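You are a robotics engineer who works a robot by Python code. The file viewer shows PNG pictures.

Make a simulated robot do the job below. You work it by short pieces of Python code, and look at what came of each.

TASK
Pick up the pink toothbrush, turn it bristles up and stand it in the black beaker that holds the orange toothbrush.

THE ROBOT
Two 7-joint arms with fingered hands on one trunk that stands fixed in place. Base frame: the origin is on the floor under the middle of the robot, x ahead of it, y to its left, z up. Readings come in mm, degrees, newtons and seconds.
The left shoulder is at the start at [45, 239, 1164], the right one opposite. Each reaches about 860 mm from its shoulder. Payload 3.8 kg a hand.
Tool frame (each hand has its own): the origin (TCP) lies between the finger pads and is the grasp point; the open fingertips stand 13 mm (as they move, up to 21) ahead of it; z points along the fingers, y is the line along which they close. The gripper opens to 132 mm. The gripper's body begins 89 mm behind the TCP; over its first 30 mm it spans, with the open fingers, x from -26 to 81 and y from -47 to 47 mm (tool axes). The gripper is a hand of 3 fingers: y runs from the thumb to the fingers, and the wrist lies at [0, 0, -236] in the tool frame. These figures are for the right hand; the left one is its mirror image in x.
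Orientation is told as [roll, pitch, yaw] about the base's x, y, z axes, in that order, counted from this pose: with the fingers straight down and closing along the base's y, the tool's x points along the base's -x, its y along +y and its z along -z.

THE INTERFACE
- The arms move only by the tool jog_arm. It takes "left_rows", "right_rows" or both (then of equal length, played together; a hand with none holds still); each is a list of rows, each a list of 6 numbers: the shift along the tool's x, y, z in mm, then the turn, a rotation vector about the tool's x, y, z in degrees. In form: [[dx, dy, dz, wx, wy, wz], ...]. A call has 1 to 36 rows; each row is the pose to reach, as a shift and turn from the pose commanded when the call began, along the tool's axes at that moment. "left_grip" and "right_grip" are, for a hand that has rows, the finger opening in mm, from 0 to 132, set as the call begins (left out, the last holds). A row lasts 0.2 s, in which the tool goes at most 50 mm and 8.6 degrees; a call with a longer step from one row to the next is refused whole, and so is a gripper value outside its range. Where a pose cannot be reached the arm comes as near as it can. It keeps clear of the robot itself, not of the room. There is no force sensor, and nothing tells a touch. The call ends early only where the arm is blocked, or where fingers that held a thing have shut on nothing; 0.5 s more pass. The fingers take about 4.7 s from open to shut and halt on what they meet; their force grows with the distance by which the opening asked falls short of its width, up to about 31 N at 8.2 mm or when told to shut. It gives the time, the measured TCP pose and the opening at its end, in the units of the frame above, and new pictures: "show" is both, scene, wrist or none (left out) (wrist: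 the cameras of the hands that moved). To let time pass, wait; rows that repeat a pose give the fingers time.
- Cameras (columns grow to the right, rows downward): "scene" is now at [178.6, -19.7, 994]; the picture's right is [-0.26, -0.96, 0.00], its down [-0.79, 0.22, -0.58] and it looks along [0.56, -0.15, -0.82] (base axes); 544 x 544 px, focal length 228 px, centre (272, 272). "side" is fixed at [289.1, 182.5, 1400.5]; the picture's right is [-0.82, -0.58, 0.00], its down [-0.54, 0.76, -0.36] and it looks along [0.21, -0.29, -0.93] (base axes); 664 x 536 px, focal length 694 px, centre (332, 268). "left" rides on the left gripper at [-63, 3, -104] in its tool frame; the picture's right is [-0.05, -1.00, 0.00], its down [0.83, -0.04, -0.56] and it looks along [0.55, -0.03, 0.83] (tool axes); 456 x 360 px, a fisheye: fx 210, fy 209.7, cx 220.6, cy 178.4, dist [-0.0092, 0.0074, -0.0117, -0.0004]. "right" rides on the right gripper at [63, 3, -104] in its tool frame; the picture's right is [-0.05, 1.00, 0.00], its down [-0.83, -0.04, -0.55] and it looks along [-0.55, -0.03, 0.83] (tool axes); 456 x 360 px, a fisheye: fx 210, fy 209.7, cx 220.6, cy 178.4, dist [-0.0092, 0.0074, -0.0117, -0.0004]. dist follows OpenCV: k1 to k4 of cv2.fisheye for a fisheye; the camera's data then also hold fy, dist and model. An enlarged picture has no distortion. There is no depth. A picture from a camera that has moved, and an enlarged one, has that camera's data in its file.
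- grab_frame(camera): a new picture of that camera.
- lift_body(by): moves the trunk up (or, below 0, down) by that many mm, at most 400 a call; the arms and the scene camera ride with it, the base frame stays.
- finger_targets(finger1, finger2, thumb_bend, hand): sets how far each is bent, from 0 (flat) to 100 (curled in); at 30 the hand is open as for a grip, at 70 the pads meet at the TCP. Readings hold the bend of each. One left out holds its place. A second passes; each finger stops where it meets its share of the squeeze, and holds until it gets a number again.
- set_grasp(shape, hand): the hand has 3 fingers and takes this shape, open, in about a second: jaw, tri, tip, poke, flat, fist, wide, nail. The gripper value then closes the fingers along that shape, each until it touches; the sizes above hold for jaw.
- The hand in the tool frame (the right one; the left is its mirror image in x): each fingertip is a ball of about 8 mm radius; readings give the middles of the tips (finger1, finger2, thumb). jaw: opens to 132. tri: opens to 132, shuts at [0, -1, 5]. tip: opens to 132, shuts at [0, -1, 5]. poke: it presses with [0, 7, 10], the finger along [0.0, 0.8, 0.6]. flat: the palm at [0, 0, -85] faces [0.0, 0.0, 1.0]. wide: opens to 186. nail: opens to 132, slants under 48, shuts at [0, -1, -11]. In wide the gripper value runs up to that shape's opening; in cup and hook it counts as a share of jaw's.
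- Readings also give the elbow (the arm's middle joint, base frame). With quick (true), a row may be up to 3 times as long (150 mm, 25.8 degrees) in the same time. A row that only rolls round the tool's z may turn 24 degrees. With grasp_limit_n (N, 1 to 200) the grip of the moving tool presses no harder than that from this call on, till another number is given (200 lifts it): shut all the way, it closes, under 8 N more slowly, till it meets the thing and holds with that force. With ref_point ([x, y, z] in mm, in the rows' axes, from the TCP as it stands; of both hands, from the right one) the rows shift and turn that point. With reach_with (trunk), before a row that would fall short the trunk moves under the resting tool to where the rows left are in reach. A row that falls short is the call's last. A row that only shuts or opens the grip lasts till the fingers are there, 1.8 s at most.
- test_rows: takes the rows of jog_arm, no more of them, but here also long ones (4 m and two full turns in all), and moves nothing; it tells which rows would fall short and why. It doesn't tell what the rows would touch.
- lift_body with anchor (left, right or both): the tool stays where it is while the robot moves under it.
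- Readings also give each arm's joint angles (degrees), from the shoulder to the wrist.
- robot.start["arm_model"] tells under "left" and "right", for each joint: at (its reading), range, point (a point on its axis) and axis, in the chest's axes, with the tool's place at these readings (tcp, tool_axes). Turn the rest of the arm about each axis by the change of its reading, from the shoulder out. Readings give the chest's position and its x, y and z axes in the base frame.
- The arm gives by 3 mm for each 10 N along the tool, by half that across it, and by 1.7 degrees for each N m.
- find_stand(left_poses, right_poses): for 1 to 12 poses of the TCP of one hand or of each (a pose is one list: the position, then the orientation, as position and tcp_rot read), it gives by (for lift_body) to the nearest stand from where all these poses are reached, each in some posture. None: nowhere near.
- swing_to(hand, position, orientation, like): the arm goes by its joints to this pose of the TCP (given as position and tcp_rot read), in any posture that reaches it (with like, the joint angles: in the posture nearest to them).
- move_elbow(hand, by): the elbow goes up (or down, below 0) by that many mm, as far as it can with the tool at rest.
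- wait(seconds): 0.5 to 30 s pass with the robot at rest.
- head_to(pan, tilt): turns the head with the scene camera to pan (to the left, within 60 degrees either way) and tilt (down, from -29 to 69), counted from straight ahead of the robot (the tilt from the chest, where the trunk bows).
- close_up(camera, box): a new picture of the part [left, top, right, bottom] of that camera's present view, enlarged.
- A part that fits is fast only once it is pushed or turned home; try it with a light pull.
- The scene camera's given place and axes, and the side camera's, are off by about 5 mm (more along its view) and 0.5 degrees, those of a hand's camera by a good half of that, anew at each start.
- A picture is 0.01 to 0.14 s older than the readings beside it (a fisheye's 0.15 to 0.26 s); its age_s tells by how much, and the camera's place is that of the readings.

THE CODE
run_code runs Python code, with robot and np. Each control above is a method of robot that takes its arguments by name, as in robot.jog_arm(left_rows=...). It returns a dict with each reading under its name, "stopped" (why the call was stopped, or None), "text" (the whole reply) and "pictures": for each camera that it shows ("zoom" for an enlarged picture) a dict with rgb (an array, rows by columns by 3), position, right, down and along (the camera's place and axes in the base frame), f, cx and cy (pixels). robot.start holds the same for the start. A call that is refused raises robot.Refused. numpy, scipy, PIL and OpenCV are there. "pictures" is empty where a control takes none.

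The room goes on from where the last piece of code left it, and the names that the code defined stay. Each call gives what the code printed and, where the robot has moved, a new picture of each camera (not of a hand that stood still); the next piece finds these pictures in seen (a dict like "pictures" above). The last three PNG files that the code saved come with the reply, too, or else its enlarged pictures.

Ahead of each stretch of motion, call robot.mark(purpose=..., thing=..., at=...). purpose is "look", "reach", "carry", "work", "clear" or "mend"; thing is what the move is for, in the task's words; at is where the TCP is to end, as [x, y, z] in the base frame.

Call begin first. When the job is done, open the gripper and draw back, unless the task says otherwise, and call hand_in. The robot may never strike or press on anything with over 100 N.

Request:
begin()

```text
The code runs in /workdir/runs/start0.
time: 0.0
left_position: [480.0, 177.2, 865.0]
left_tcp_rot: [0.0, 0.0, -0.1]
left_finger_gap: 131.9
left_shape: jaw
left_bend: [30.0, 30.0, 30.0]
left_fingertips: [[-12.5, 74.2, 5.4], [11.8, 74.1, 4.9], [0.2, -74.1, 4.6]]
left_joint angles: [69.1, 50.1, -49.6, 100.0, -106.9, 98.4, -31.9]
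left_elbow: [299.8, 414.0, 1066.2]
right_position: [279.4, -123.2, 796.1]
right_tcp_rot: [0.1, -0.2, 0.0]
right_finger_gap: 131.8
right_shape: jaw
right_bend: [30.0, 30.0, 30.0]
right_fingertips: [[11.9, 74.9, 4.7], [-12.2, 74.1, 4.7], [0.2, -75.1, 4.8]]
right_joint angles: [103.7, 48.9, -114.2, 135.0, 66.1, -57.4, 22.7]
right_elbow: [346.5, -359.8, 1201.4]
trunk travel left (down, up): [-456.0, 25.0]
chest position: [4.8, -0.1, 1161.8]
chest axes: [[0.9714, 0.0, -0.2374], [0.0, 1.0, 0.0], [0.2374, 0.0, 0.9714]]
head pan, tilt: [-15.3, 54.8]
at 0 s; pictures: scene, right, left, side
```

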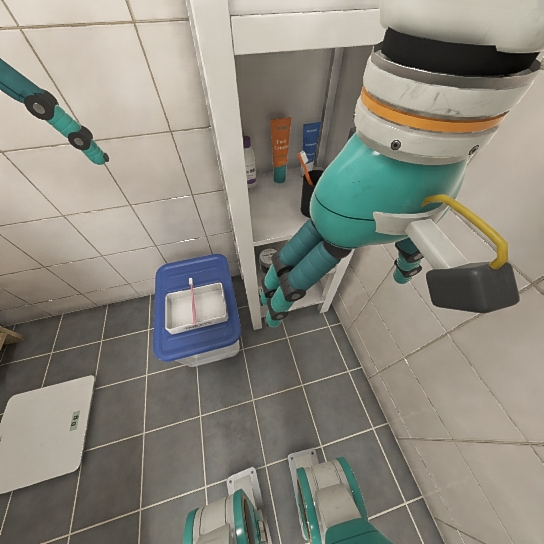

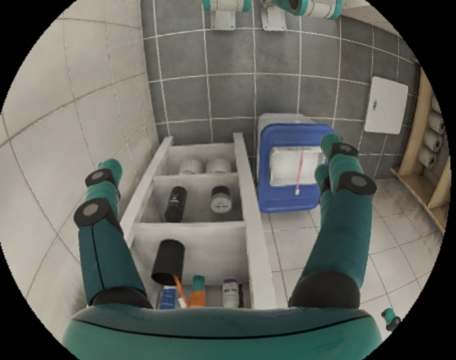

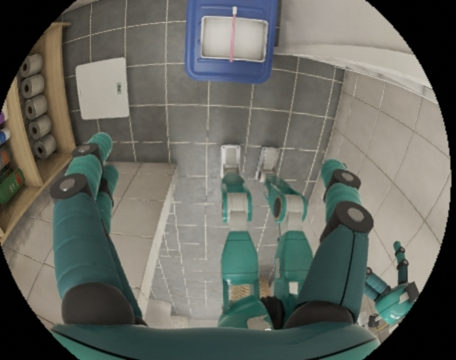

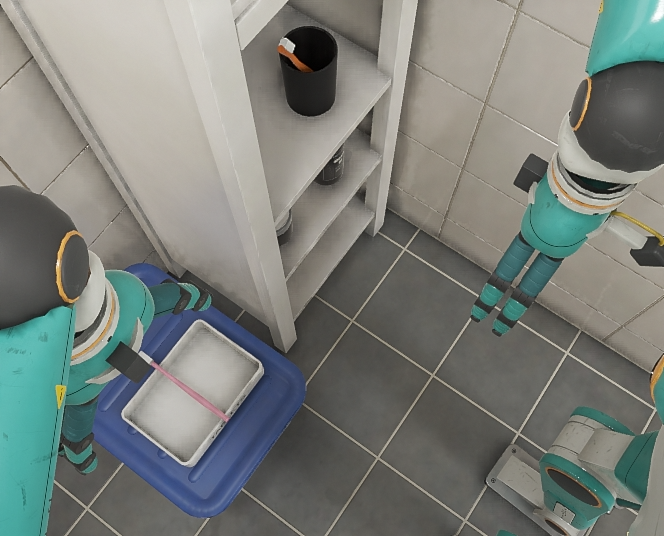

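```python
import json
from PIL import Image
s=robot.start
for k,v in s.items():
    if k not in('pictures','text'): print(k, v)
for c,p in s['pictures'].items():
    print(c,{k:(v if k!='rgb' else v.shape) for k,v in p.items()})
z1=robot.close_up(camera='scene',box=[145,250,255,360])
z2=robot.close_up(camera='side',box=[110,310,280,480])
z3=robot.close_up(camera='side',box=[230,0,400,170])
```

```text
stopped None
time 0.0
left_position [480.0, 177.2, 865.0]
left_tcp_rot [0.0, 0.0, -0.1]
left_finger_gap 131.9
left_shape jaw
left_bend [30.0, 30.0, 30.0]
left_fingertips [[-12.5, 74.2, 5.4], [11.8, 74.1, 4.9], [0.2, -74.1, 4.6]]
left_joint angles [69.1, 50.1, -49.6, 100.0, -106.9, 98.4, -31.9]
left_elbow [299.8, 414.0, 1066.2]
right_position [279.4, -123.2, 796.1]
right_tcp_rot [0.1, -0.2, 0.0]
right_finger_gap 131.8
right_shape jaw
right_bend [30.0, 30.0, 30.0]
right_fingertips [[11.9, 74.9, 4.7], [-12.2, 74.1, 4.7], [0.2, -75.1, 4.8]]
right_joint angles [103.7, 48.9, -114.2, 135.0, 66.1, -57.4, 22.7]
right_elbow [346.5, -359.8, 1201.4]
trunk travel left (down, up) [-456.0, 25.0]
chest position [4.8, -0.1, 1161.8]
chest axes [[0.9714, 0.0, -0.2374], [0.0, 1.0, 0.0], [0.2374, 0.0, 0.9714]]
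head pan, tilt [-15.3, 54.8]
arm_model {'left': {'at': [69.1, 50.07, -49.59, 99.95, -106.89, 98.44, -31.87], 'range': [[-66.0, 170.0], [-23.0, 147.0], [-147.0, 147.0], [2.0, 144.0], [-164.0, 164.0], [-115.0, 115.0], [-172.0, 172.0]], 'point': [[20.0, 173.9, 0.0], [39.1, 239.0, 12.5], [114.9, 297.8, 0.4], [310.3, 412.7, -20.7], [381.3, 346.6, 2.3], [476.9, 176.6, 56.3], [490.0, 176.6, 2.9]], 'axis': [[0.0, -0.9553, -0.2955], [0.3568, -0.2761, 0.8925], [-0.7845, -0.6072, 0.1258], [0.0571, -0.2727, -0.9604], [-0.4726, 0.84, -0.2666], [0.8249, 0.5281, 0.2016], [-0.2374, 0.0, 0.9714]], 'slides': [False, False, False, False, False, False, False], 'tcp': [533.0, 176.6, -173.3], 'tool_axes': [[-0.9714, -0.0001, -0.2374], [-0.0001, 1.0, 0.0], [0.2374, 0.0, -0.9714]]}, 'right': {'at': [103.7, 48.86, -114.16, 134.97, 66.11, -57.42, 22.71], 'range': [[-66.0, 170.0], [-23.0, 147.0], [-147.0, 147.0], [2.0, 144.0], [-164.0, 164.0], [-115.0, 115.0], [-172.0, 172.0]], 'point': [[20.0, -173.9, 0.0], [39.8, -235.5, 24.1], [119.8, -278.2, 57.7], [323.0, -358.5, 121.4], [334.3, -280.0, 61.0], [296.6, -122.5, -60.4], [309.8, -122.5, -113.8]], 'axis': [[0.0, -0.9553, 0.2955], [0.2368, -0.2871, -0.9282], [0.8269, -0.4421, 0.3477], [-0.0072, 0.6098, 0.7925], [-0.1865, 0.7778, -0.6002], [0.8953, 0.3861, 0.2221], [0.2404, 0.0009, -0.9707]], 'slides': [False, False, False, False, False, False, False], 'tcp': [353.4, -122.3, -289.8], 'tool_axes': [[-0.9707, 0.0, -0.2404], [-0.0002, 1.0, 0.0009], [0.2404, 0.0009, -0.9707]]}}
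scene {'position': array([178.6, -19.7, 994. ]), 'right': array([-0.264 , -0.9645,  0.    ]), 'down': array([-0.7879,  0.2157, -0.5768]), 'along': array([ 0.5563, -0.1523, -0.8169]), 'f': 227.8, 'cx': 272.0, 'cy': 272.0, 'age_s': 0.094, 'rgb': (544, 544, 3)}
right {'position': array([ 214.7, -120.1,  899.2]), 'right': array([5.240e-02, 9.986e-01, 9.000e-04]), 'down': array([ 0.8285, -0.044 ,  0.5583]), 'along': array([ 0.5576, -0.0285, -0.8296]), 'f': 210.0, 'cx': 220.6, 'cy': 178.4, 'fy': 209.7, 'dist': array([-0.0092,  0.0074, -0.0117, -0.0004]), 'model': 'fisheye', 'age_s': 0.205, 'rgb': (360, 456, 3)}
left {'position': array([545., 179., 970.]), 'right': array([ 0.0536, -0.9985,  0.0013]), 'down': array([-0.8306, -0.0438,  0.5551]), 'along': array([-0.5542, -0.0308, -0.8318]), 'f': 210.0, 'cx': 220.6, 'cy': 178.4, 'fy': 209.7, 'dist': array([-0.0092,  0.0074, -0.0117, -0.0004]), 'model': 'fisheye', 'age_s': 0.21, 'rgb': (360, 456, 3)}
side {'position': array([ 289.1,  182.5, 1400.5]), 'right': array([-0.8156, -0.5786,  0.    ]), 'down': array([-0.5405,  0.7619, -0.3569]), 'along': array([ 0.2065, -0.2911, -0.9341]), 'f': 694.1, 'cx': 332.0, 'cy': 268.0, 'age_s': 0.076, 'rgb': (536, 664, 3)}
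at 0 s; pictures: 002_zoom.png, 003_zoom.png, 004_zoom.png
```

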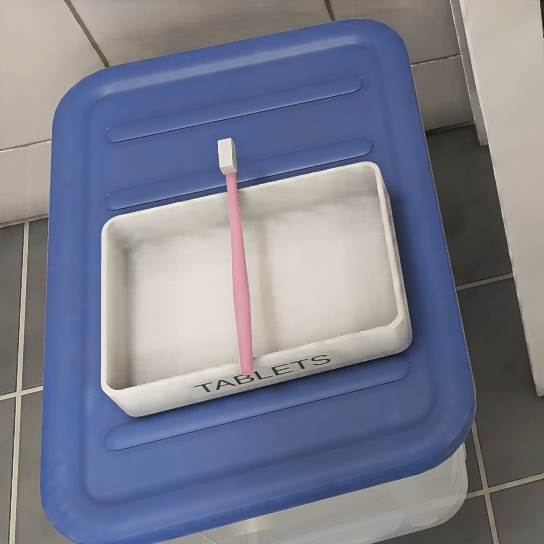

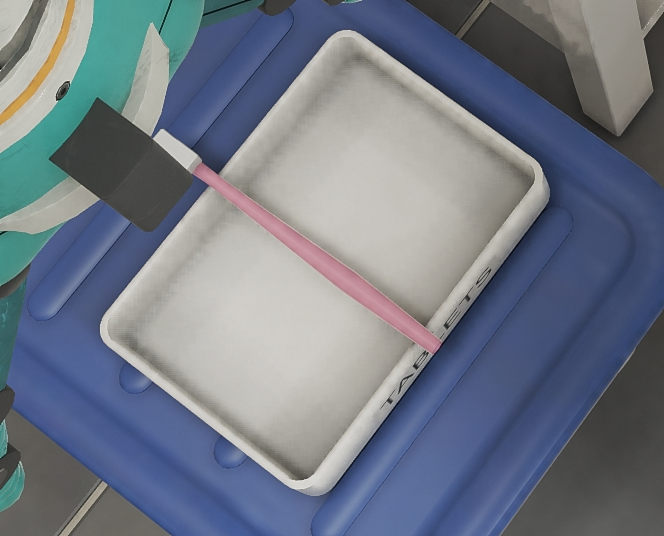

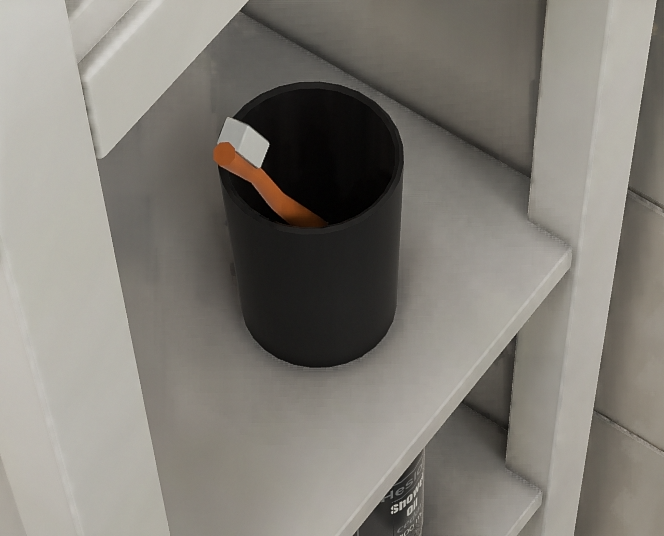

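```python
def info(p): return {k:(v if k!='rgb' else v.shape) for k,v in p.items()}
Z={}
Z['sc_tb']=z1['pictures']['zoom'];Z['si_tb']=z2['pictures']['zoom'];Z['si_bk']=z3['pictures']['zoom']
Z['sc_sh']=robot.close_up(camera='scene',box=[180,0,420,240])['pictures']['zoom']
Z['r_sh']=robot.close_up(camera='right',box=[110,170,290,320])['pictures']['zoom']
Z['l_tb']=robot.close_up(camera='left',box=[185,0,285,85])['pictures']['zoom']
for k in Z: print(k,info(Z[k]))
```

```text
sc_tb {'position': array([178.6, -19.7, 994. ]), 'right': array([-0.264 , -0.9645,  0.    ]), 'down': array([-0.7879,  0.2157, -0.5768]), 'along': array([ 0.5563, -0.1523, -0.8169]), 'f': 1126.3, 'cx': 628.1, 'cy': 108.8, 'age_s': 0.094, 'rgb': (544, 544, 3)}
si_tb {'position': array([ 289.1,  182.5, 1400.5]), 'right': array([-0.8156, -0.5786,  0.    ]), 'down': array([-0.5405,  0.7619, -0.3569]), 'along': array([ 0.2065, -0.2911, -0.9341]), 'f': 2188.5, 'cx': 764.0, 'cy': -132.4, 'age_s': 0.076, 'rgb': (536, 664, 3)}
si_bk {'position': array([ 289.1,  182.5, 1400.5]), 'right': array([-0.8156, -0.5786,  0.    ]), 'down': array([-0.5405,  0.7619, -0.3569]), 'along': array([ 0.2065, -0.2911, -0.9341]), 'f': 2188.5, 'cx': 385.6, 'cy': 845.0, 'age_s': 0.076, 'rgb': (536, 664, 3)}
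sc_sh {'position': array([178.6, -19.7, 994. ]), 'right': array([-0.264 , -0.9645,  0.    ]), 'down': array([-0.7879,  0.2157, -0.5768]), 'along': array([ 0.5563, -0.1523, -0.8169]), 'f': 516.2, 'cx': 208.5, 'cy': 616.5, 'age_s': 0.094, 'rgb': (544, 544, 3)}
r_sh {'position': array([ 214.7, -120.1,  899.2]), 'right': array([5.240e-02, 9.986e-01, 9.000e-04]), 'down': array([ 0.8285, -0.044 ,  0.5583]), 'along': array([ 0.5576, -0.0285, -0.8296]), 'f': 402.8, 'cx': 289.2, 'cy': 51.1, 'age_s': 0.205, 'rgb': (456, 456, 3)}
l_tb {'position': array([545., 179., 970.]), 'right': array([ 0.0536, -0.9985,  0.0013]), 'down': array([-0.8306, -0.0438,  0.5551]), 'along': array([-0.5542, -0.0308, -0.8318]), 'f': 617.4, 'cx': 164.5, 'cy': 751.4, 'age_s': 0.21, 'rgb': (456, 456, 3)}
at 0 s; pictures: 005_zoom.png, 006_zoom.png, 007_zoom.png
```

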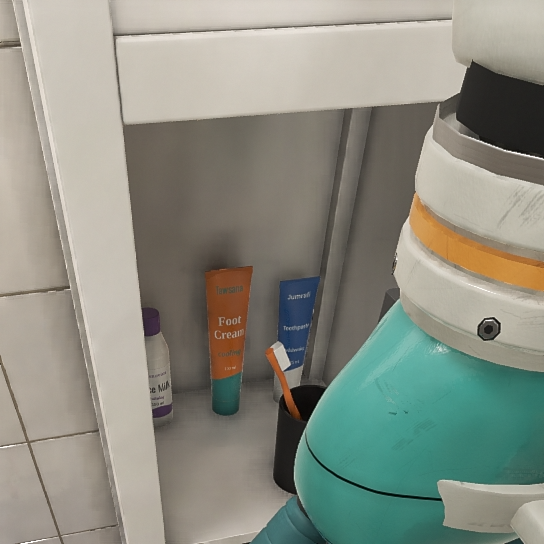

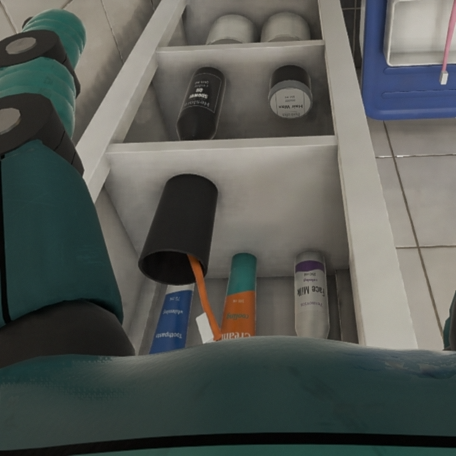

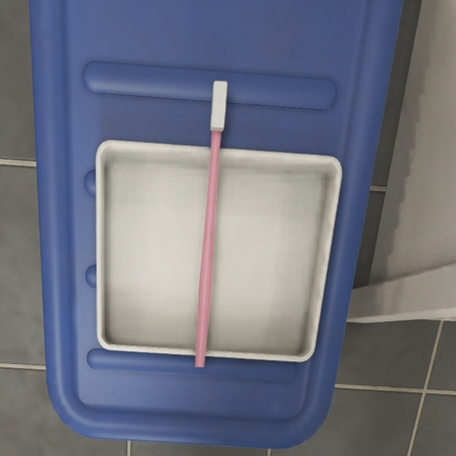

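```python
import cv2
from scipy.spatial.transform import Rotation as Ro
np.set_printoptions(precision=1,suppress=True)
def ray(p,u,v):
    if p.get('model')=='fisheye':
        K=np.array([[p['f'],0,p['cx']],[0,p['fy'],p['cy']],[0,0,1.]])
        x,y=cv2.fisheye.undistortPoints(np.array([[[u,v]]],float),K,np.array(p['dist'],float))[0,0]
    else:
        x=(u-p['cx'])/p['f'];y=(v-p['cy'])/p['f']
    d=p['along']+x*p['right']+y*p['down']
    return np.array(p['position'],float),d/np.linalg.norm(d)
def proj(p,X):
    d=np.array(X,float)-p['position']
    c=np.array([d@p['right'],d@p['down'],d@p['along']])
    if p.get('model')=='fisheye':
        r=np.hypot(c[0],c[1]);th=np.arctan2(r,c[2]);k=p['dist']
        td=th*(1+k[0]*th**2+k[1]*th**4+k[2]*th**6+k[3]*th**8)
        return np.array([p['cx']+p['f']*td*c[0]/r,p['cy']+p['fy']*td*c[1]/r])
    return np.array([p['cx']+p['f']*c[0]/c[2],p['cy']+p['f']*c[1]/c[2]])
def tri(*obs):
    A=np.zeros((3,3));b=np.zeros(3);R=[]
    for p,u,v in obs:
        o,d=ray(p,u,v);M=np.eye(3)-np.outer(d,d);A+=M;b+=M@o;R.append((o,M))
    X=np.linalg.solve(A,b)
    return X,np.array([np.linalg.norm(M@(X-o)) for o,M in R])
def onz(p,u,v,z,ax=2):
    o,d=ray(p,u,v);return o+d*(z-o[ax])/d[ax]
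P=s['pictures']
print('tail',tri((Z['sc_tb'],247,373),(Z['si_tb'],436,347),(Z['l_tb'],199.5,366)))
print('head top far',tri((Z['sc_tb'],225,140),(Z['si_tb'],157,134),(Z['l_tb'],220,82)))
print('neck',tri((Z['sc_tb'],231,174),(Z['si_tb'],198,169),(Z['l_tb'],216,133)))
print('tray far-left',tri((Z['sc_tb'],105,222),(Z['si_tb'],103,328),(Z['l_tb'],100,145)))
print('tray far-right',tri((Z['sc_tb'],376,164),(Z['si_tb'],346,33),(Z['l_tb'],339,161)))
print('tray near-right',tri((Z['sc_tb'],402,320),(Z['si_tb'],541,167),(Z['l_tb'],309,358)))
print('tray near-left',tri((Z['sc_tb'],105,390),(Z['si_tb'],300,486),(Z['l_tb'],101,347)))
print('orange head',tri((Z['sc_sh'],270,352),(Z['si_bk'],224,153)))
print('shelf right front corner',tri((Z['si_bk'],571,248),(Z['r_sh'],108,152)))
print('post foot',onz(P['side'],285,352,0),onz(P['scene'],255,329,0),onz(P['scene'],262,328,0), onz(P['side'],297,340,0))
print('right post foot',onz(P['side'],373,236,0),onz(P['side'],383,226,0),onz(P['scene'],321,313,0),onz(P['scene'],328,312,0))
print('rail left bottom',tri((Z['sc_sh'],123,124),(Z['si_bk'],102,158)))
print('rail left top',tri((Z['sc_sh'],116,37),(Z['si_bk'],84,80)))
```

```text
tail (array([523.1, 144.3, 283.8]), array([3.6, 3.7, 2.9]))
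head top far (array([706.2, 143.7, 296.7]), array([3.2, 4.8, 3.7]))
neck (array([680.3, 144.1, 288. ]), array([2.5, 4.1, 3.4]))
tray far-left (array([668.8, 235.9, 280.4]), array([3.4, 5.5, 4.5]))
tray far-right (array([671.2,  40.6, 272.1]), array([3. , 5.2, 4.5]))
tray near-right (array([536. ,  40.4, 279.4]), array([3.2, 3.9, 1.9]))
tray near-left (array([534.2, 235.7, 286.5]), array([2. , 2.9, 2. ]))
orange head (array([ 643.9, -211.5,  733.9]), array([2.7, 2.7]))
shelf right front corner (array([ 572. , -358.6,  568.2]), array([3.3, 3.3]))
post foot [570.4 -46.4   0. ] [570.4 -46.9   0. ] [566.6 -78.7   0. ] [565.4 -81.3   0. ]
right post foot [ 568.8 -367.5    0. ] [ 564.3 -400.3    0. ] [ 564.8 -366.2    0. ] [ 560.8 -400.3    0. ]
rail left bottom (array([570.9, -80.5, 918.3]), array([3.6, 3.6]))
rail left top (array([570.9, -80.3, 950.5]), array([2.4, 2.4]))
at 0 s; pictures: none, as the robot has not moved
```

```python
Z['si_bk2']=robot.close_up(camera='side',box=[255,15,365,125])['pictures']['zoom']
Z['r_bk']=robot.close_up(camera='right',box=[130,225,220,315])['pictures']['zoom']
Z['sc_bk']=robot.close_up(camera='scene',box=[255,125,350,220])['pictures']['zoom']
for k in ['si_bk2','r_bk','sc_bk']: print(k,info(Z[k]))
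for uv in [(116,37),(123,124),(440,100),(450,18)]: print(onz(Z['sc_sh'],*uv,569,0))
for uv in [(84,80),(102,158),(245,5)]: print(onz(Z['si_bk'],*uv,569,0))
```

```text
si_bk2 {'position': array([ 289.1,  182.5, 1400.5]), 'right': array([-0.8, -0.6,  0. ]), 'down': array([-0.5,  0.8, -0.4]), 'along': array([ 0.2, -0.3, -0.9]), 'f': 3382.3, 'cx': 439.2, 'cy': 1232.8, 'age_s': 0.076, 'rgb': (536, 664, 3)}
r_bk {'position': array([ 214.7, -120.1,  899.2]), 'right': array([0.1, 1. , 0. ]), 'down': array([ 0.8, -0. ,  0.6]), 'along': array([ 0.6, -0. , -0.8]), 'f': 750.0, 'cx': 436.2, 'cy': -169.5, 'age_s': 0.205, 'rgb': (456, 456, 3)}
sc_bk {'position': array([178.6, -19.7, 994. ]), 'right': array([-0.3, -1. ,  0. ]), 'down': array([-0.8,  0.2, -0.6]), 'along': array([ 0.6, -0.2, -0.8]), 'f': 1304.2, 'cx': 97.3, 'cy': 841.8, 'age_s': 0.094, 'rgb': (544, 544, 3)}
[569.  -77.8 949.6]
[569. -77. 917.]
[ 569.  -274.6  917.7]
[ 569.  -267.2  951. ]
[569.  -80.8 954.4]
[569. -82. 923.]
[ 569.  -145.4  922.1]
at 0 s; pictures: 008_zoom.png, 009_zoom.png, 010_zoom.png
```

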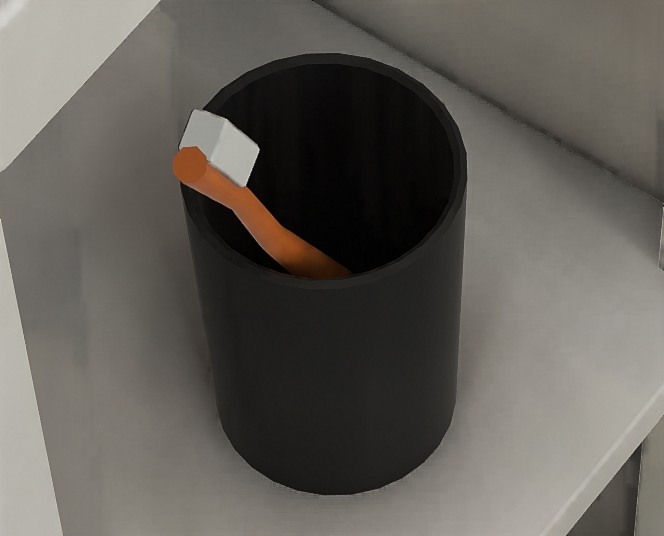

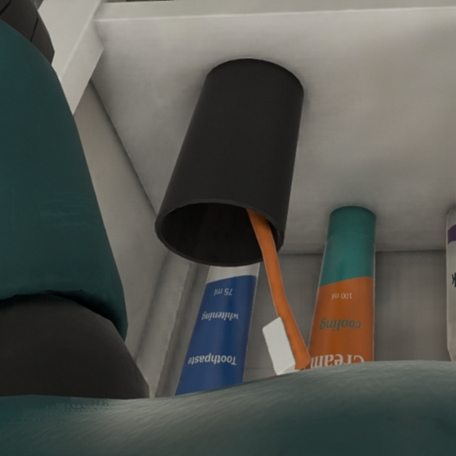

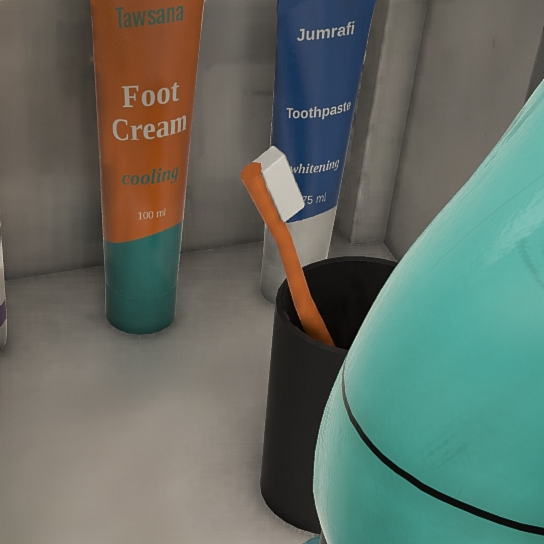

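```python
from scipy.optimize import least_squares
rim={'si_bk2':[(330,53),(400,68),(450,110),(467,165),(445,232),(400,268),(325,288),(250,272),(200,230),(230,83),(280,59)],
'r_bk':[(155,227),(170,208),(205,201),(245,206),(283,240),(260,262),(220,267),(180,254)],
'sc_bk':[(274,305),(285,277),(315,261),(350,256),(390,262),(290,333),(325,350)]}
bot={'si_bk2':[(335,495),(390,485),(435,452),(280,483),(235,445)],'r_bk':[(250,58),(220,64),(285,68),(301,85)],'sc_bk':[(262,497),(280,519),(310,532)]}
def res(q,keys=None):
    cx,cy,zt,r,zb,rb=q;o=[]
    for k in (keys or rim):
        for uv in rim[k]:
            X=onz(Z[k],*uv,zt);o.append(np.hypot(X[0]-cx,X[1]-cy)-r)
        for uv in bot[k]:
            X=onz(Z[k],*uv,zb);o.append(np.hypot(X[0]-cx,X[1]-cy)-rb)
    return o
for keys in [None,['si_bk2','r_bk'],['sc_bk','r_bk'],['si_bk2','sc_bk']]:
    f=least_squares(res,[630,-250,670,37,570,35],args=(keys,));print(keys,f.x,np.std(f.fun))
print('orange top',tri((Z['si_bk2'],189,165),(Z['sc_bk'],251,172)))
print('orange bristle near',tri((Z['si_bk2'],259,149),(Z['sc_bk'],305,203),(Z['r_bk'],263,328)))
print('orange neck',tri((Z['si_bk2'],243,203),(Z['sc_bk'],281,230),(Z['r_bk'],283,308)))
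print('orange mid',tri((Z['si_bk2'],283,245),(Z['sc_bk'],305,305),(Z['r_bk'],267,245)))
print('foot cream',onz(Z['sc_bk'],140,322,570),onz(Z['r_bk'],352,215,570))
print('paste',onz(Z['sc_bk'],285,295,570))
print('back',onz(Z['sc_bk'],220,250,570),onz(Z['r_bk'],410,250,570))
print('right wall',onz(P['side'],400,215,0),onz(P['side'],610,345,0),onz(P['scene'],380,400,0),onz(P['scene'],430,510,0))
print('front wall',onz(P['scene'],50,318,0),onz(P['scene'],140,297,0))
```

```text
None [ 650.8 -271.4  665.1   37.9  562.7   33.1] 2.7769178296263566
['si_bk2', 'r_bk'] [ 650.  -272.4  666.7   37.4  565.5   33.9] 1.6182674111536632
['sc_bk', 'r_bk'] [ 639.5 -263.9  671.8   36.7  573.7   33.3] 1.883821127769405
['si_bk2', 'sc_bk'] [ 654.3 -276.   659.6   39.5  556.3   34.5] 2.3996780365154486
orange top (array([ 643. , -210.4,  735.1]), array([2.7, 2.7]))
orange bristle near (array([ 639.3, -232.3,  721.4]), array([2.6, 2.1, 0.5]))
orange neck (array([ 637.3, -222.7,  712.8]), array([2.3, 2.1, 0.2]))
orange mid (array([ 638.2, -237.9,  678.6]), array([2.8, 2.8, 0.7]))
foot cream [ 801.  -214.6  570. ] [ 806.2 -218.9  570. ]
paste [ 804.3 -301.   570. ]
back [ 857.5 -280.1  570. ] [ 863.2 -176.1  570. ]
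right wall [ 548.3 -444.5    0. ] [  30. -448.    0.] [ 168.5 -445.1    0. ] [-136.5 -437.     0. ]
front wall [875.6 865.5   0. ] [881.9 466.2   0. ]
at 0 s; pictures: none, as the robot has not moved
```

```python
np.set_printoptions(precision=2,suppress=True)
for pitch in [-20,-10,0,10,20,30]:
    r=robot.find_stand(left_poses=[[632,144,286,0,pitch,0]]);print('pick',pitch,r['text'])
for pitch in [-90,-75,-60]:
  for yaw in [0,-15,-30,-40]:
    r=robot.find_stand(left_poses=[[640,-272,690,0,pitch,yaw],[640,-272,810,0,pitch,yaw]]);print('place',pitch,yaw,r['text'])
print(robot.find_stand(right_poses=[[632,144,286,0,0,0]])['text'])
print('tray bottom', tri((Z['sc_tb'],409,347),(Z['si_tb'],549,197)))
```

```text
pick -20 by: -400.0
pick -10 by: -400.0
pick 0 by: -400.0
pick 10 by: -400.0
pick 20 by: None
pick 30 by: None
place -90 0 by: -400.0
place -90 -15 by: -400.0
place -90 -30 by: -400.0
place -90 -40 by: -400.0
place -75 0 by: -400.0
place -75 -15 by: -400.0
place -75 -30 by: -400.0
place -75 -40 by: -400.0
place -60 0 by: None
place -60 -15 by: -300.0
place -60 -30 by: -300.0
place -60 -40 by: -300.0
by: None
tray bottom (array([527.4 ,  43.88, 252.19]), array([0.5, 0.5]))
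at 0 s; pictures: scene, side
```

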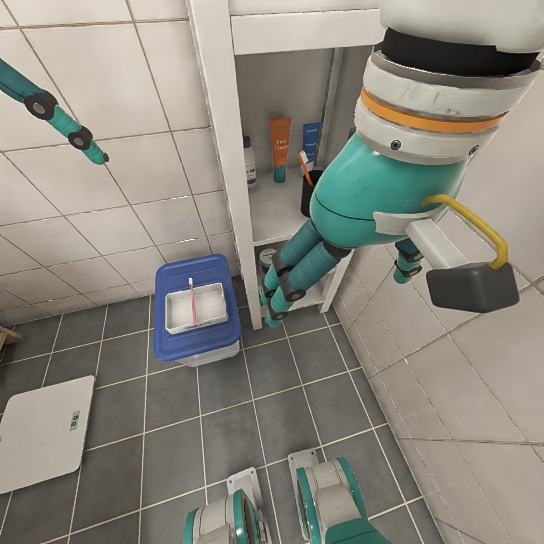

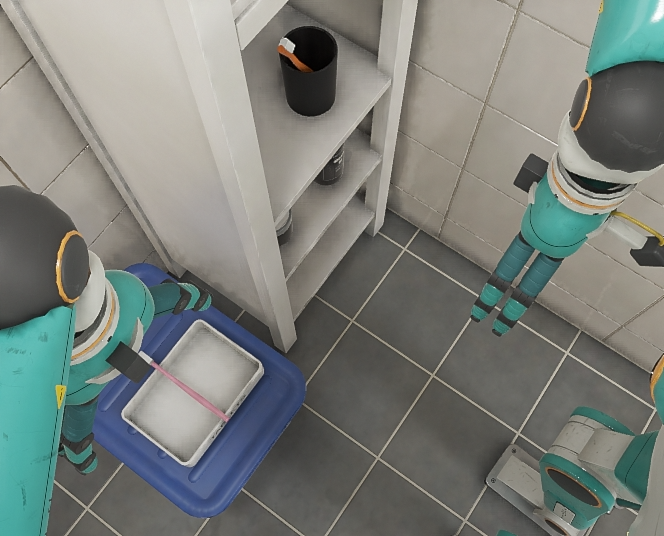

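```python
def show(r):
    for k in ['stopped','time','left_position','left_tcp_rot','left_finger_gap','left_fingertips','left_joint angles','left_elbow','right_position','right_tcp_rot','right_joint angles','right_elbow','trunk travel left (down, up)','chest position','chest axes']:
        if k in r: print(k,r[k])
robot.mark(purpose='reach',thing='pink toothbrush',at=[632,144,286])
r=robot.lift_body(by=-200);show(r)
e=r['right_elbow']
if r['stopped'] is None and e[1]>-367 and e[0]<400:
    r=robot.lift_body(by=-200);show(r)
```

```text
stopped the arm was blocked; the commanded pose is now the measured one
time 1.3
left_position [477.8, 177.2, 815.4]
left_tcp_rot [0.1, 0.6, 0.0]
left_finger_gap 131.9
left_fingertips [[-12.5, 74.2, 5.4], [11.8, 74.1, 4.9], [0.2, -74.1, 4.6]]
left_joint angles [73.7, 54.0, -50.6, 104.9, -106.1, 97.2, -28.4]
left_elbow [314.6, 424.0, 1028.8]
right_position [274.6, -121.1, 750.0]
right_tcp_rot [0.0, 0.8, 0.1]
right_joint angles [100.9, 52.2, -106.9, 138.1, 62.9, -65.8, 23.3]
right_elbow [361.5, -374.7, 1119.3]
trunk travel left (down, up) [-420.0, 62.0]
chest position [24.8, 0.1, 1124.5]
chest axes [[0.936, -0.0001, -0.3521], [0.0, 1.0, -0.0003], [0.3521, 0.0003, 0.936]]
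at 1 s; pictures: scene, right, left, side
```

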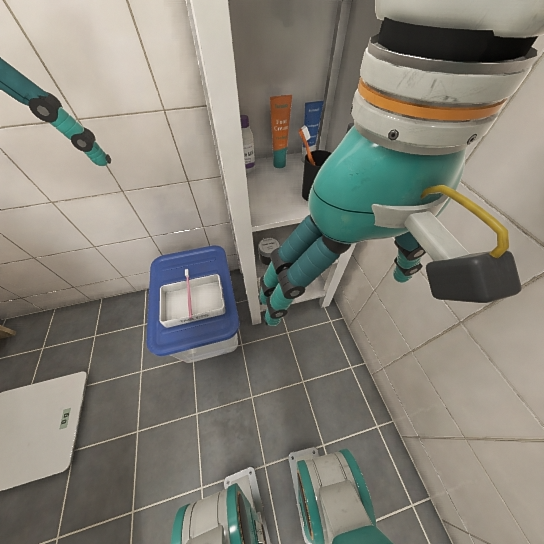

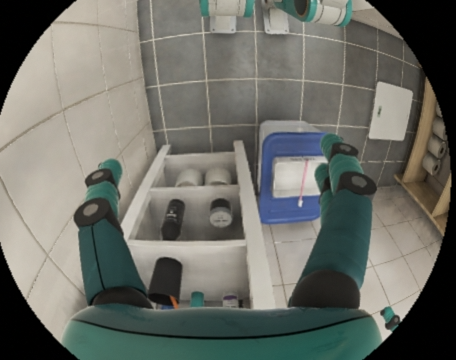

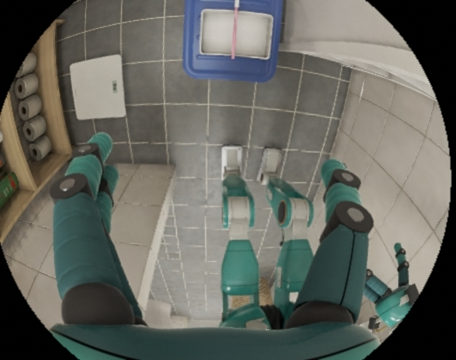

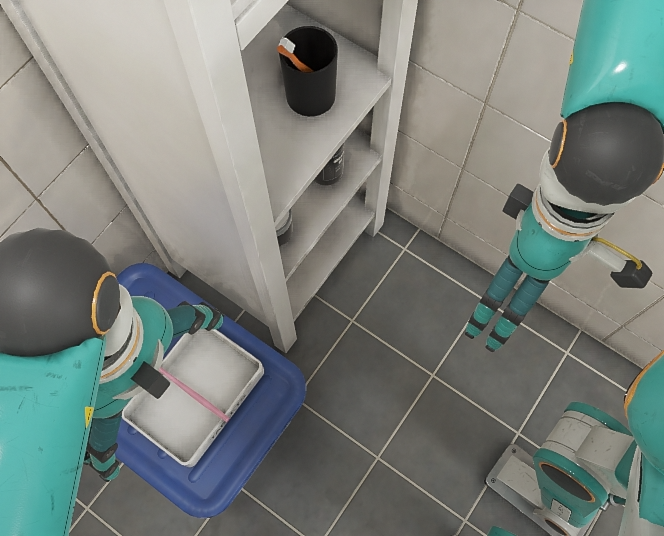

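```python
print(r['text'])
AM=s['arm_model']
R0=np.diag([-1.,1,-1])
def rpy2R(a): return Ro.from_euler('xyz',a,degrees=True).as_matrix()@R0
def R2rpy(R): return Ro.from_matrix(R@R0.T).as_euler('xyz',degrees=True)
def fk(hand,q,cp,ca):
    m=AM[hand];R=np.eye(3);t=np.zeros(3);pts=[]
    for i in range(7):
        p=np.array(m['point'][i]);a=np.array(m['axis'][i]);a=a/np.linalg.norm(a)
        pts.append(R@p+t)
        Ri=Ro.from_rotvec(a*np.radians(q[i]-m['at'][i])).as_matrix()
        t=t+R@(p-Ri@p);R=R@Ri
    pts.append(R@np.array(m['tcp'])+t)
    C=np.array(ca).T
    return (C@np.array(pts).T).T+np.array(cp), C@R@np.array(m['tool_axes']).T
for h in ['left','right']:
    pts,R=fk(h,r[h+'_joint angles'],r['chest position'],r['chest axes']);print(pts,R2rpy(R))
print(fk('right',[0]*7,r['chest position'],r['chest axes']))
print('feet',onz(P['scene'],243,470,0),onz(P['scene'],303,451,0))
print('r knee?',tri((P['scene'],330,462),(P['side'],548,440)))
```

```text
time: 1.3
left_position: [477.8, 177.2, 815.4]
left_tcp_rot: [0.1, 0.6, 0.0]
left_finger_gap: 131.9
left_shape: jaw
left_bend: [30.0, 30.0, 30.0]
left_fingertips: [[-12.5, 74.2, 5.4], [11.8, 74.1, 4.9], [0.2, -74.1, 4.6]]
left_joint angles: [73.7, 54.0, -50.6, 104.9, -106.1, 97.2, -28.4]
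left_elbow: [314.6, 424.0, 1028.8]
right_position: [274.6, -121.1, 750.0]
right_tcp_rot: [0.0, 0.8, 0.1]
right_finger_gap: 131.8
right_shape: jaw
right_bend: [30.0, 30.0, 30.0]
right_fingertips: [[11.9, 74.9, 4.7], [-12.2, 74.1, 4.7], [0.2, -75.1, 4.8]]
right_joint angles: [100.9, 52.2, -106.9, 138.1, 62.9, -65.8, 23.3]
right_elbow: [361.5, -374.7, 1119.3]
trunk travel left (down, up): [-420.0, 62.0]
chest position: [24.8, 0.1, 1124.5]
chest axes: [[0.936, -0.0001, -0.3521], [0.0, 1.0, -0.0003], [0.3521, 0.0003, 0.936]]
head pan, tilt: [-15.3, 54.8]
stopped: the arm was blocked; the commanded pose is now the measured one
[[  43.52  174.   1117.41]
 [  66.81  238.64 1123.57]
 [ 135.03  300.49 1094.06]
 [ 314.53  422.92 1026.06]
 [ 385.11  352.55 1028.64]
 [ 481.24  176.02 1052.11]
 [ 480.51  176.2   997.13]
 [ 477.9   176.81  815.78]] [0.19 0.81 0.1 ]
[[  43.52 -173.8  1117.51]
 [  70.41 -235.68 1132.17]
 [ 154.05 -284.22 1133.5 ]
 [ 361.37 -377.04 1119.34]
 [ 352.54 -291.94 1068.17]
 [ 278.24 -122.29  986.55]
 [ 277.39 -122.28  931.55]
 [ 274.68 -122.07  750.24]] [0.06 0.86 0.04]
(array([[  43.52, -173.8 , 1117.51],
       [  43.52, -242.85, 1117.56],
       [   9.45, -242.81, 1027.05],
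       [ -42.36, -242.94,  805.43],
       [-103.57, -242.89,  726.74],
       [-174.77, -243.04,  537.27],
       [-194.17, -243.01,  485.79],
       [-257.99, -243.07,  316.07]]), array([[-0.  ,  0.94, -0.35],
       [ 1.  , -0.  , -0.  ],
       [-0.  , -0.35, -0.94]]))
feet [107.03  99.41   0.  ] [ 101.33 -108.96    0.  ]
r knee? (array([  70.97, -158.37,  166.87]), array([0.57, 0.57]))
at 1 s; pictures: none, as the robot has not moved
```

```python
def ik(hand,pos,R,q0,cp,ca,w=0.02):
    lo,hi=np.array(AM[hand]['range']).T
    q0=np.array(q0,float)
    def f(q):
        pts,Rq=fk(hand,q,cp,ca)
        return np.r_[pts[-1]-pos,Ro.from_matrix(Rq@R.T).as_rotvec()*300,w*(q-q0)]
    o=least_squares(f,np.clip(q0,lo+1,hi-1),bounds=(lo,hi));return o.x,np.linalg.norm(o.fun[:6])
cp,ca=r['chest position'],r['chest axes']
qa=np.array(r['right_joint angles'])
for pos,rot in [([330,-220,570],[0,0,0]),([350,-220,570],[0,-20,0]),([350,-220,570],[0,-10,-45])]:
    qb,err=ik('right',np.array(pos,float),rpy2R(rot),[15,0,-5,80,90,-70,0],cp,ca)
    print(pos,rot,qb,err)
    A=fk('right',qa,cp,ca)[0][-1];B=np.array(pos)
    for t in np.linspace(0,1,11):
        pts,R=fk('right',qa+(qb-qa)*t,cp,ca)
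        u=(B-A)/np.linalg.norm(B-A);d=pts[-1]-A
        up=pts[1]+(pts[2]-pts[1])/np.linalg.norm(pts[2]-pts[1])*322
        print(round(t,1),pts[3],up,pts[5],pts[-1],R2rpy(R),round(np.linalg.norm(d-u*(d@u))))
```

```text
[330, -220, 570] [0, 0, 0] [ 26.82  41.62 -39.53 107.1   34.03 -83.91 -41.23] 0.00679803282227822
0.0 [ 361.37 -377.04 1119.34] [ 348.89 -397.28 1136.6 ] [ 278.24 -122.29  986.55] [ 274.68 -122.07  750.24] [0.06 0.86 0.04] 0
0.1 [ 355.45 -381.81 1083.88] [ 343.63 -403.32 1100.05] [ 284.79 -112.84  973.88] [284.49 -97.79 738.02] [ 3.65 -0.17  3.68] 29
0.2 [ 345.04 -387.13 1049.23] [ 333.46 -409.63 1064.16] [ 292.27 -106.16  961.4 ] [295.82 -78.24 726.75] [ 6.65 -1.6   6.16] 54
0.3 [ 330.24 -392.82 1015.94] [ 318.44 -416.03 1029.56] [ 300.73 -102.94  948.54] [308.69 -64.96 715.41] [ 8.91 -3.17  7.53] 74
0.4 [ 311.2  -398.75  984.54] [ 298.75 -422.33  996.91] [ 309.93 -103.87  934.64] [322.55 -59.35 702.88] [10.33 -4.61  7.94] 89
0.5 [ 288.13 -404.73  955.54] [ 274.63 -428.3   966.8 ] [ 319.32 -109.54  919.06] [336.26 -62.51 688.07] [10.83 -5.69  7.58] 97
0.6 [ 261.32 -410.62  929.44] [ 246.43 -433.76  939.82] [ 328.02 -120.45  901.27] [348.1  -75.22 670.18] [10.38 -6.22  6.63] 99
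0.7 [ 231.11 -416.23  906.66] [ 214.58 -438.51  916.47] [ 334.88 -136.92  880.96] [355.85 -97.79 648.83] [ 9.01 -6.03  5.29] 91
0.8 [ 197.89 -421.4   887.63] [ 179.57 -442.36  897.22] [ 338.51 -159.11  858.08] [ 357.06 -130.03  624.27] [ 6.76 -4.99  3.69] 73
0.9 [ 162.1  -425.95  872.71] [ 141.99 -445.13  882.47] [ 337.41 -186.93  832.96] [ 349.2  -171.2   597.44] [ 3.71 -3.    1.93] 43
1.0 [ 124.25 -429.72  862.22] [ 102.46 -446.68  872.53] [ 330.05 -220.03  806.33] [ 330. -220.  570.] [ 0.  0. -0.] 0
[350, -220, 570] [0, -20, 0] [ 15.51  38.9  -36.69 112.85  10.21 -70.71 -39.43] 0.01045853557184103
0.0 [ 361.37 -377.04 1119.34] [ 348.89 -397.28 1136.6 ] [ 278.24 -122.29  986.55] [ 274.68 -122.07  750.24] [0.06 0.86 0.04] 0
0.1 [ 354.24 -382.23 1077.96] [ 342.67 -403.77 1094.26] [ 279.39 -112.96  971.49] [280.25 -87.92 736.48] [ 6.05 -0.71  4.67] 37
0.2 [ 341.03 -388.04 1037.7 ] [ 329.87 -410.61 1052.84] [ 281.38 -106.32  956.95] [288.74 -58.76 725.57] [11.27 -3.36  7.58] 69
0.3 [ 321.92 -394.22  999.41] [ 310.61 -417.49 1013.34] [ 284.35 -103.07  942.29] [300.86 -36.96 715.99] [15.41 -6.67  8.81] 95
0.4 [ 297.17 -400.51  963.96] [ 285.2  -424.11  976.75] [ 288.1  -103.91  926.76] [316.42 -24.78 705.87] [ 18.25 -10.22   8.58] 115
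0.5 [ 267.2  -406.66  932.13] [ 254.08 -430.16  943.99] [ 292.01 -109.48  909.63] [334.14 -24.17 693.29] [ 19.61 -13.66   7.24] 126
0.6 [ 232.51 -412.41  904.65] [ 217.88 -435.31  915.91] [ 295.1  -120.31  890.34] [351.69 -36.59 676.7 ] [ 19.31 -16.7    5.28] 127
0.7 [ 193.73 -417.48  882.18] [ 177.35 -439.28  893.25] [ 296.01 -136.78  868.58] [365.82 -62.83 655.25] [ 17.21 -19.1    3.19] 118
0.8 [ 151.58 -421.64  865.27] [ 133.37 -441.8   876.63] [ 293.13 -159.02  844.47] [ 372.76 -102.9   629.15] [ 13.23 -20.63   1.44] 95
0.9 [ 106.87 -424.64  854.41] [  86.93 -442.62  866.53] [ 284.76 -186.91  818.6 ] [ 368.64 -155.88  599.84] [  7.41 -21.03   0.35] 56
1.0 [  60.48 -426.25  849.93] [  39.09 -441.54  863.27] [ 269.22 -220.04  792.1 ] [ 350. -220.  570.] [  0. -20.  -0.] 0
[350, -220, 570] [0, -10, -45] [ 22.43  31.53 -33.61 107.02  15.49 -89.59  -1.27] 0.010204231137714022
0.0 [ 361.37 -377.04 1119.34] [ 348.89 -397.28 1136.6 ] [ 278.24 -122.29  986.55] [ 274.68 -122.07  750.24] [0.06 0.86 0.04] 0
0.1 [ 356.91 -377.53 1079.81] [ 345.49 -399.4  1095.78] [ 282.02 -108.09  973.82] [287.28 -89.59 738.26] [ 4.47 -1.36  0.99] 37
0.2 [ 346.94 -378.7  1040.69] [ 336.06 -401.89 1055.09] [286.88 -96.48 962.02] [301.56 -61.54 728.74] [ 8.5  -3.63  0.17] 70
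0.3 [ 331.49 -380.35 1002.77] [ 320.58 -404.51 1015.45] [293.24 -88.39 950.43] [318.14 -40.62 720.32] [11.91 -5.69 -2.35] 97
0.4 [ 310.74 -382.28  966.84] [ 299.2  -406.99  977.8 ] [301.13 -84.75 938.1 ] [336.74 -29.27 711.15] [14.48 -7.35 -6.36] 118
0.5 [ 284.97 -384.27  933.64] [ 272.23 -409.05  943.03] [310.1  -86.42 923.98] [356.01 -29.52 699.24] [ 15.96  -8.5  -11.59] 130
0.6 [ 254.56 -386.1   903.85] [ 240.12 -410.41  911.98] [319.18 -94.11 907.05] [373.46 -42.75 682.84] [ 16.08  -9.15 -17.71] 133
0.7 [ 219.96 -387.54  878.1 ] [ 203.46 -410.79  885.39] [ 326.88 -108.37  886.54] [385.62 -69.44 660.96] [ 14.64  -9.42 -24.41] 124
0.8 [ 181.75 -388.37  856.95] [ 162.98 -409.96  863.94] [ 331.26 -129.4   862.09] [ 388.43 -109.11  633.67] [ 11.49  -9.51 -31.37] 100
0.9 [ 140.54 -388.35  840.89] [ 119.5  -407.67  848.16] [ 330.08 -157.12  833.87] [ 377.75 -160.17  602.41] [  6.6   -9.64 -38.31] 59
1.0 [  97.04 -387.27  830.32] [  73.95 -403.72  838.44] [ 321.01 -191.01  802.75] [ 350. -220.  570.] [  0. -10. -45.] 0
at 1 s; pictures: none, as the robot has not moved
```

```python
for qb in [[15,2,-5,92,10,-75,0],[20,0,-10,90,10,-75,0],[20,0,-10,85,60,-10,20]]:
    qb=np.array(qb,float);print(qb)
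    A=fk('right',qa,cp,ca)[0][-1];B=fk('right',qb,cp,ca)[0][-1]
    for t in np.linspace(0,1,11):
        pts,R=fk('right',qa+(qb-qa)*t,cp,ca)
        u=(B-A)/np.linalg.norm(B-A);d=pts[-1]-A
        up=pts[1]+(pts[2]-pts[1])/np.linalg.norm(pts[2]-pts[1])*322
        print(round(t,1),pts[3].round(),up.round(),pts[5].round(),pts[-1].round(),R2rpy(R).round(),round(np.linalg.norm(d-u*(d@u))))
```

```text
[ 15.   2.  -5.  92.  10. -75.   0.]
0.0 [ 361. -377. 1119.] [ 349. -397. 1137.] [ 278. -122.  987.] [ 275. -122.  750.] [0. 1. 0.] 0
0.1 [ 362. -364. 1071.] [ 351. -387. 1086.] [283. -91. 977.] [290. -55. 744.] [ 9. -2.  2.] 69
0.2 [ 353. -351. 1022.] [ 344. -377. 1033.] [291. -63. 972.] [306.   8. 748.] [18. -4.  0.] 134
0.3 [ 336. -339.  974.] [ 326. -366.  982.] [302. -42. 969.] [329.  59. 758.] [26. -5. -4.] 189
0.4 [ 310. -328.  930.] [ 299. -355.  934.] [318. -31. 965.] [361.  91. 767.] [ 33.  -5. -11.] 230
0.5 [ 277. -316.  889.] [ 264. -343.  890.] [339. -31. 956.] [399. 100. 769.] [ 38.  -3. -21.] 255
0.6 [ 238. -304.  855.] [ 221. -329.  853.] [361. -45. 936.] [438.  84. 754.] [ 39.   0. -31.] 261
0.7 [ 193. -292.  828.] [ 172. -313.  825.] [379. -70. 904.] [466.  45. 717.] [ 38.   4. -43.] 243
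0.8 [ 145. -278.  808.] [ 120. -294.  806.] [ 384. -107.  859.] [471. -13. 660.] [ 32.   8. -55.] 195
0.9 [  94. -263.  796.] [  67. -274.  796.] [ 371. -151.  803.] [442. -83. 588.] [ 23.  10. -68.] 115
1.0 [  43. -246.  793.] [  14. -251.  796.] [ 334. -198.  741.] [ 371. -153.  512.] [ 11.  10. -81.] 0
[ 20.   0. -10.  90.  10. -75.   0.]
0.0 [ 361. -377. 1119.] [ 349. -397. 1137.] [ 278. -122.  987.] [ 275. -122.  750.] [0. 1. 0.] 0
0.1 [ 363. -362. 1073.] [ 352. -385. 1088.] [284. -90. 977.] [291. -55. 743.] [ 8. -2.  2.] 65
0.2 [ 356. -348. 1025.] [ 347. -373. 1037.] [291. -61. 972.] [308.   8. 746.] [17. -5.  1.] 129
0.3 [ 340. -334.  979.] [ 331. -361.  987.] [301. -38. 969.] [330.  60. 755.] [25. -6. -3.] 185
0.4 [ 317. -320.  936.] [ 307. -348.  940.] [317. -23. 965.] [359.  96. 765.] [ 32.  -6. -10.] 228
0.5 [ 287. -307.  896.] [ 275. -334.  897.] [336. -18. 957.] [394. 112. 768.] [ 37.  -4. -18.] 253
0.6 [ 251. -293.  862.] [ 236. -318.  860.] [358. -25. 941.] [431. 105. 757.] [ 39.  -1. -28.] 257
0.7 [ 209. -279.  834.] [ 191. -301.  830.] [377. -44. 913.] [461.  76. 727.] [ 38.   3. -39.] 236
0.8 [ 165. -263.  813.] [ 142. -282.  809.] [387. -72. 871.] [472.  29. 675.] [ 33.   7. -50.] 186
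0.9 [ 118. -247.  799.] [  92. -260.  797.] [ 382. -108.  818.] [453. -29. 607.] [ 25.  10. -62.] 107
1.0 [  70. -229.  793.] [  42. -237.  794.] [ 356. -148.  757.] [398. -89. 532.] [ 14.  11. -74.] 0
[ 20.   0. -10.  85.  60. -10.  20.]
0.0 [ 361. -377. 1119.] [ 349. -397. 1137.] [ 278. -122.  987.] [ 275. -122.  750.] [0. 1. 0.] 0
0.1 [ 363. -362. 1073.] [ 352. -385. 1088.] [286. -90. 976.] [267. -38. 746.] [12.  5. -1.] 83
0.2 [ 356. -348. 1025.] [ 347. -373. 1037.] [296. -60. 969.] [264.  43. 759.] [25. 10. -3.] 163
0.3 [ 340. -334.  979.] [ 331. -361.  987.] [308. -37. 965.] [271. 114. 786.] [38. 17. -6.] 234
0.4 [ 317. -320.  936.] [ 307. -348.  940.] [325. -22. 959.] [296. 168. 822.] [ 51.  24. -10.] 291
0.5 [ 287. -307.  896.] [ 275. -334.  897.] [346. -18. 948.] [340. 199. 856.] [ 62.  33. -14.] 325
0.6 [ 251. -293.  862.] [ 236. -318.  860.] [368. -26. 928.] [399. 202. 877.] [ 73.  43. -19.] 330
0.7 [ 209. -279.  834.] [ 191. -301.  830.] [386. -45. 897.] [466. 176. 875.] [ 81.  53. -27.] 300
0.8 [ 165. -263.  813.] [ 142. -282.  809.] [393. -75. 851.] [526. 121. 842.] [ 85.  64. -39.] 232
0.9 [ 118. -247.  799.] [  92. -260.  797.] [ 384. -110.  795.] [563.  42. 777.] [ 74.  74. -65.] 130
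1.0 [  70. -229.  793.] [  42. -237.  794.] [ 351. -148.  732.] [562. -51. 687.] [  33.   77. -121.] 0
at 1 s; pictures: none, as the robot has not moved
```

```python
def jac(hand,q,cp,ca):
    p0,Ra=fk(hand,q,cp,ca);J=np.zeros((6,7))
    for i in range(7):
        d=np.array(q,float);d[i]+=0.01;p1,Rb=fk(hand,d,cp,ca)
        J[:,i]=np.r_[p1[-1]-p0[-1],Ro.from_matrix(Rb@Ra.T).as_rotvec()*300]/0.01
    return J
for h in ['left','right']:
    q0=np.array(s[h+'_joint angles']);q1=np.array(r[h+'_joint angles'])
    n=np.linalg.svd(jac(h,(q0+q1)/2,cp,ca))[2][-1];print(h,q1-q0,n,n@(q1-q0))
from scipy.optimize import minimize
def dev(qb,n=9):
    A=fk('right',qa,cp,ca)[0][-1];B=fk('right',qb,cp,ca)[0][-1];u=(B-A)/np.linalg.norm(B-A);m=0
    for t in np.linspace(0,1,n)[1:-1]:
        d=fk('right',qa+(qb-qa)*t,cp,ca)[0][-1]-A;m=max(m,np.linalg.norm(d-u*np.clip(d@u,0,np.linalg.norm(B-A))))
    return m
def cost(qb):
    pts,R=fk('right',qb,cp,ca);T=pts[-1];W=pts[5];E=pts[3]
    h=lambda x:max(x,0)**2*0.05
    return dev(qb)+h(T[0]-400)+h(280-T[0])+h(-290-T[1])+h(T[1]+150)+h(530-T[2])+h(-275-E[1])+h(-260-W[1])+h(W[2]-800)+h(260-W[0])+0.001*np.sum((qb-qa)[4:]**2)
for q0 in [[15,2,-5,92,10,-75,20],[15,5,-25,92,60,-75,20],[15,5,-25,92,-30,-60,20]]:
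    o=minimize(cost,q0,method='Powell',bounds=[(-20,60),(0,40),(-100,30),(30,125),(-150,150),(-100,100),(-100,100)],options={'maxfev':1500})
    pts,R=fk('right',o.x,cp,ca);print(o.x,o.fun,dev(o.x),pts[3],pts[5],pts[-1],R2rpy(R))
```

```text
left [ 4.6  3.9 -1.   4.9  0.8 -1.2  3.5] [ 0.39  0.29 -0.63  0.02  0.36 -0.47  0.14] 5.004089621295283
right [-2.8  3.3  7.3  3.1 -3.2 -8.4  0.6] [-0.55  0.18  0.59  0.01 -0.   -0.5  -0.27] 10.509390003777805
[ 17.05   8.58 -19.07  99.33  10.24  73.8   23.24] 360.6959465556168 336.97597523427567 [  56.15 -274.68  794.19] [ 328.22 -151.41  779.34] [ 385.55 -144.6  1008.52] [169.43   9.44 -41.94]
[  19.69    9.43   -1.27   82.8    39.85 -100.     23.38] 200.68361979960167 192.13754481601697 [  74.64 -286.32  796.37] [ 362.85 -260.75  720.69] [ 278.93 -147.32  531.1 ] [ -30.94   20.71 -112.97]
[  11.28    9.92  -32.32  109.7   -10.03 -100.     23.34] 177.23917552203494 169.16349530114059 [  19.41 -279.53  796.09] [ 258.95 -100.54  800.89] [ 277.07 -149.11  570.31] [  1.93 -12.53 -78.35]
at 1 s; pictures: none, as the robot has not moved
```

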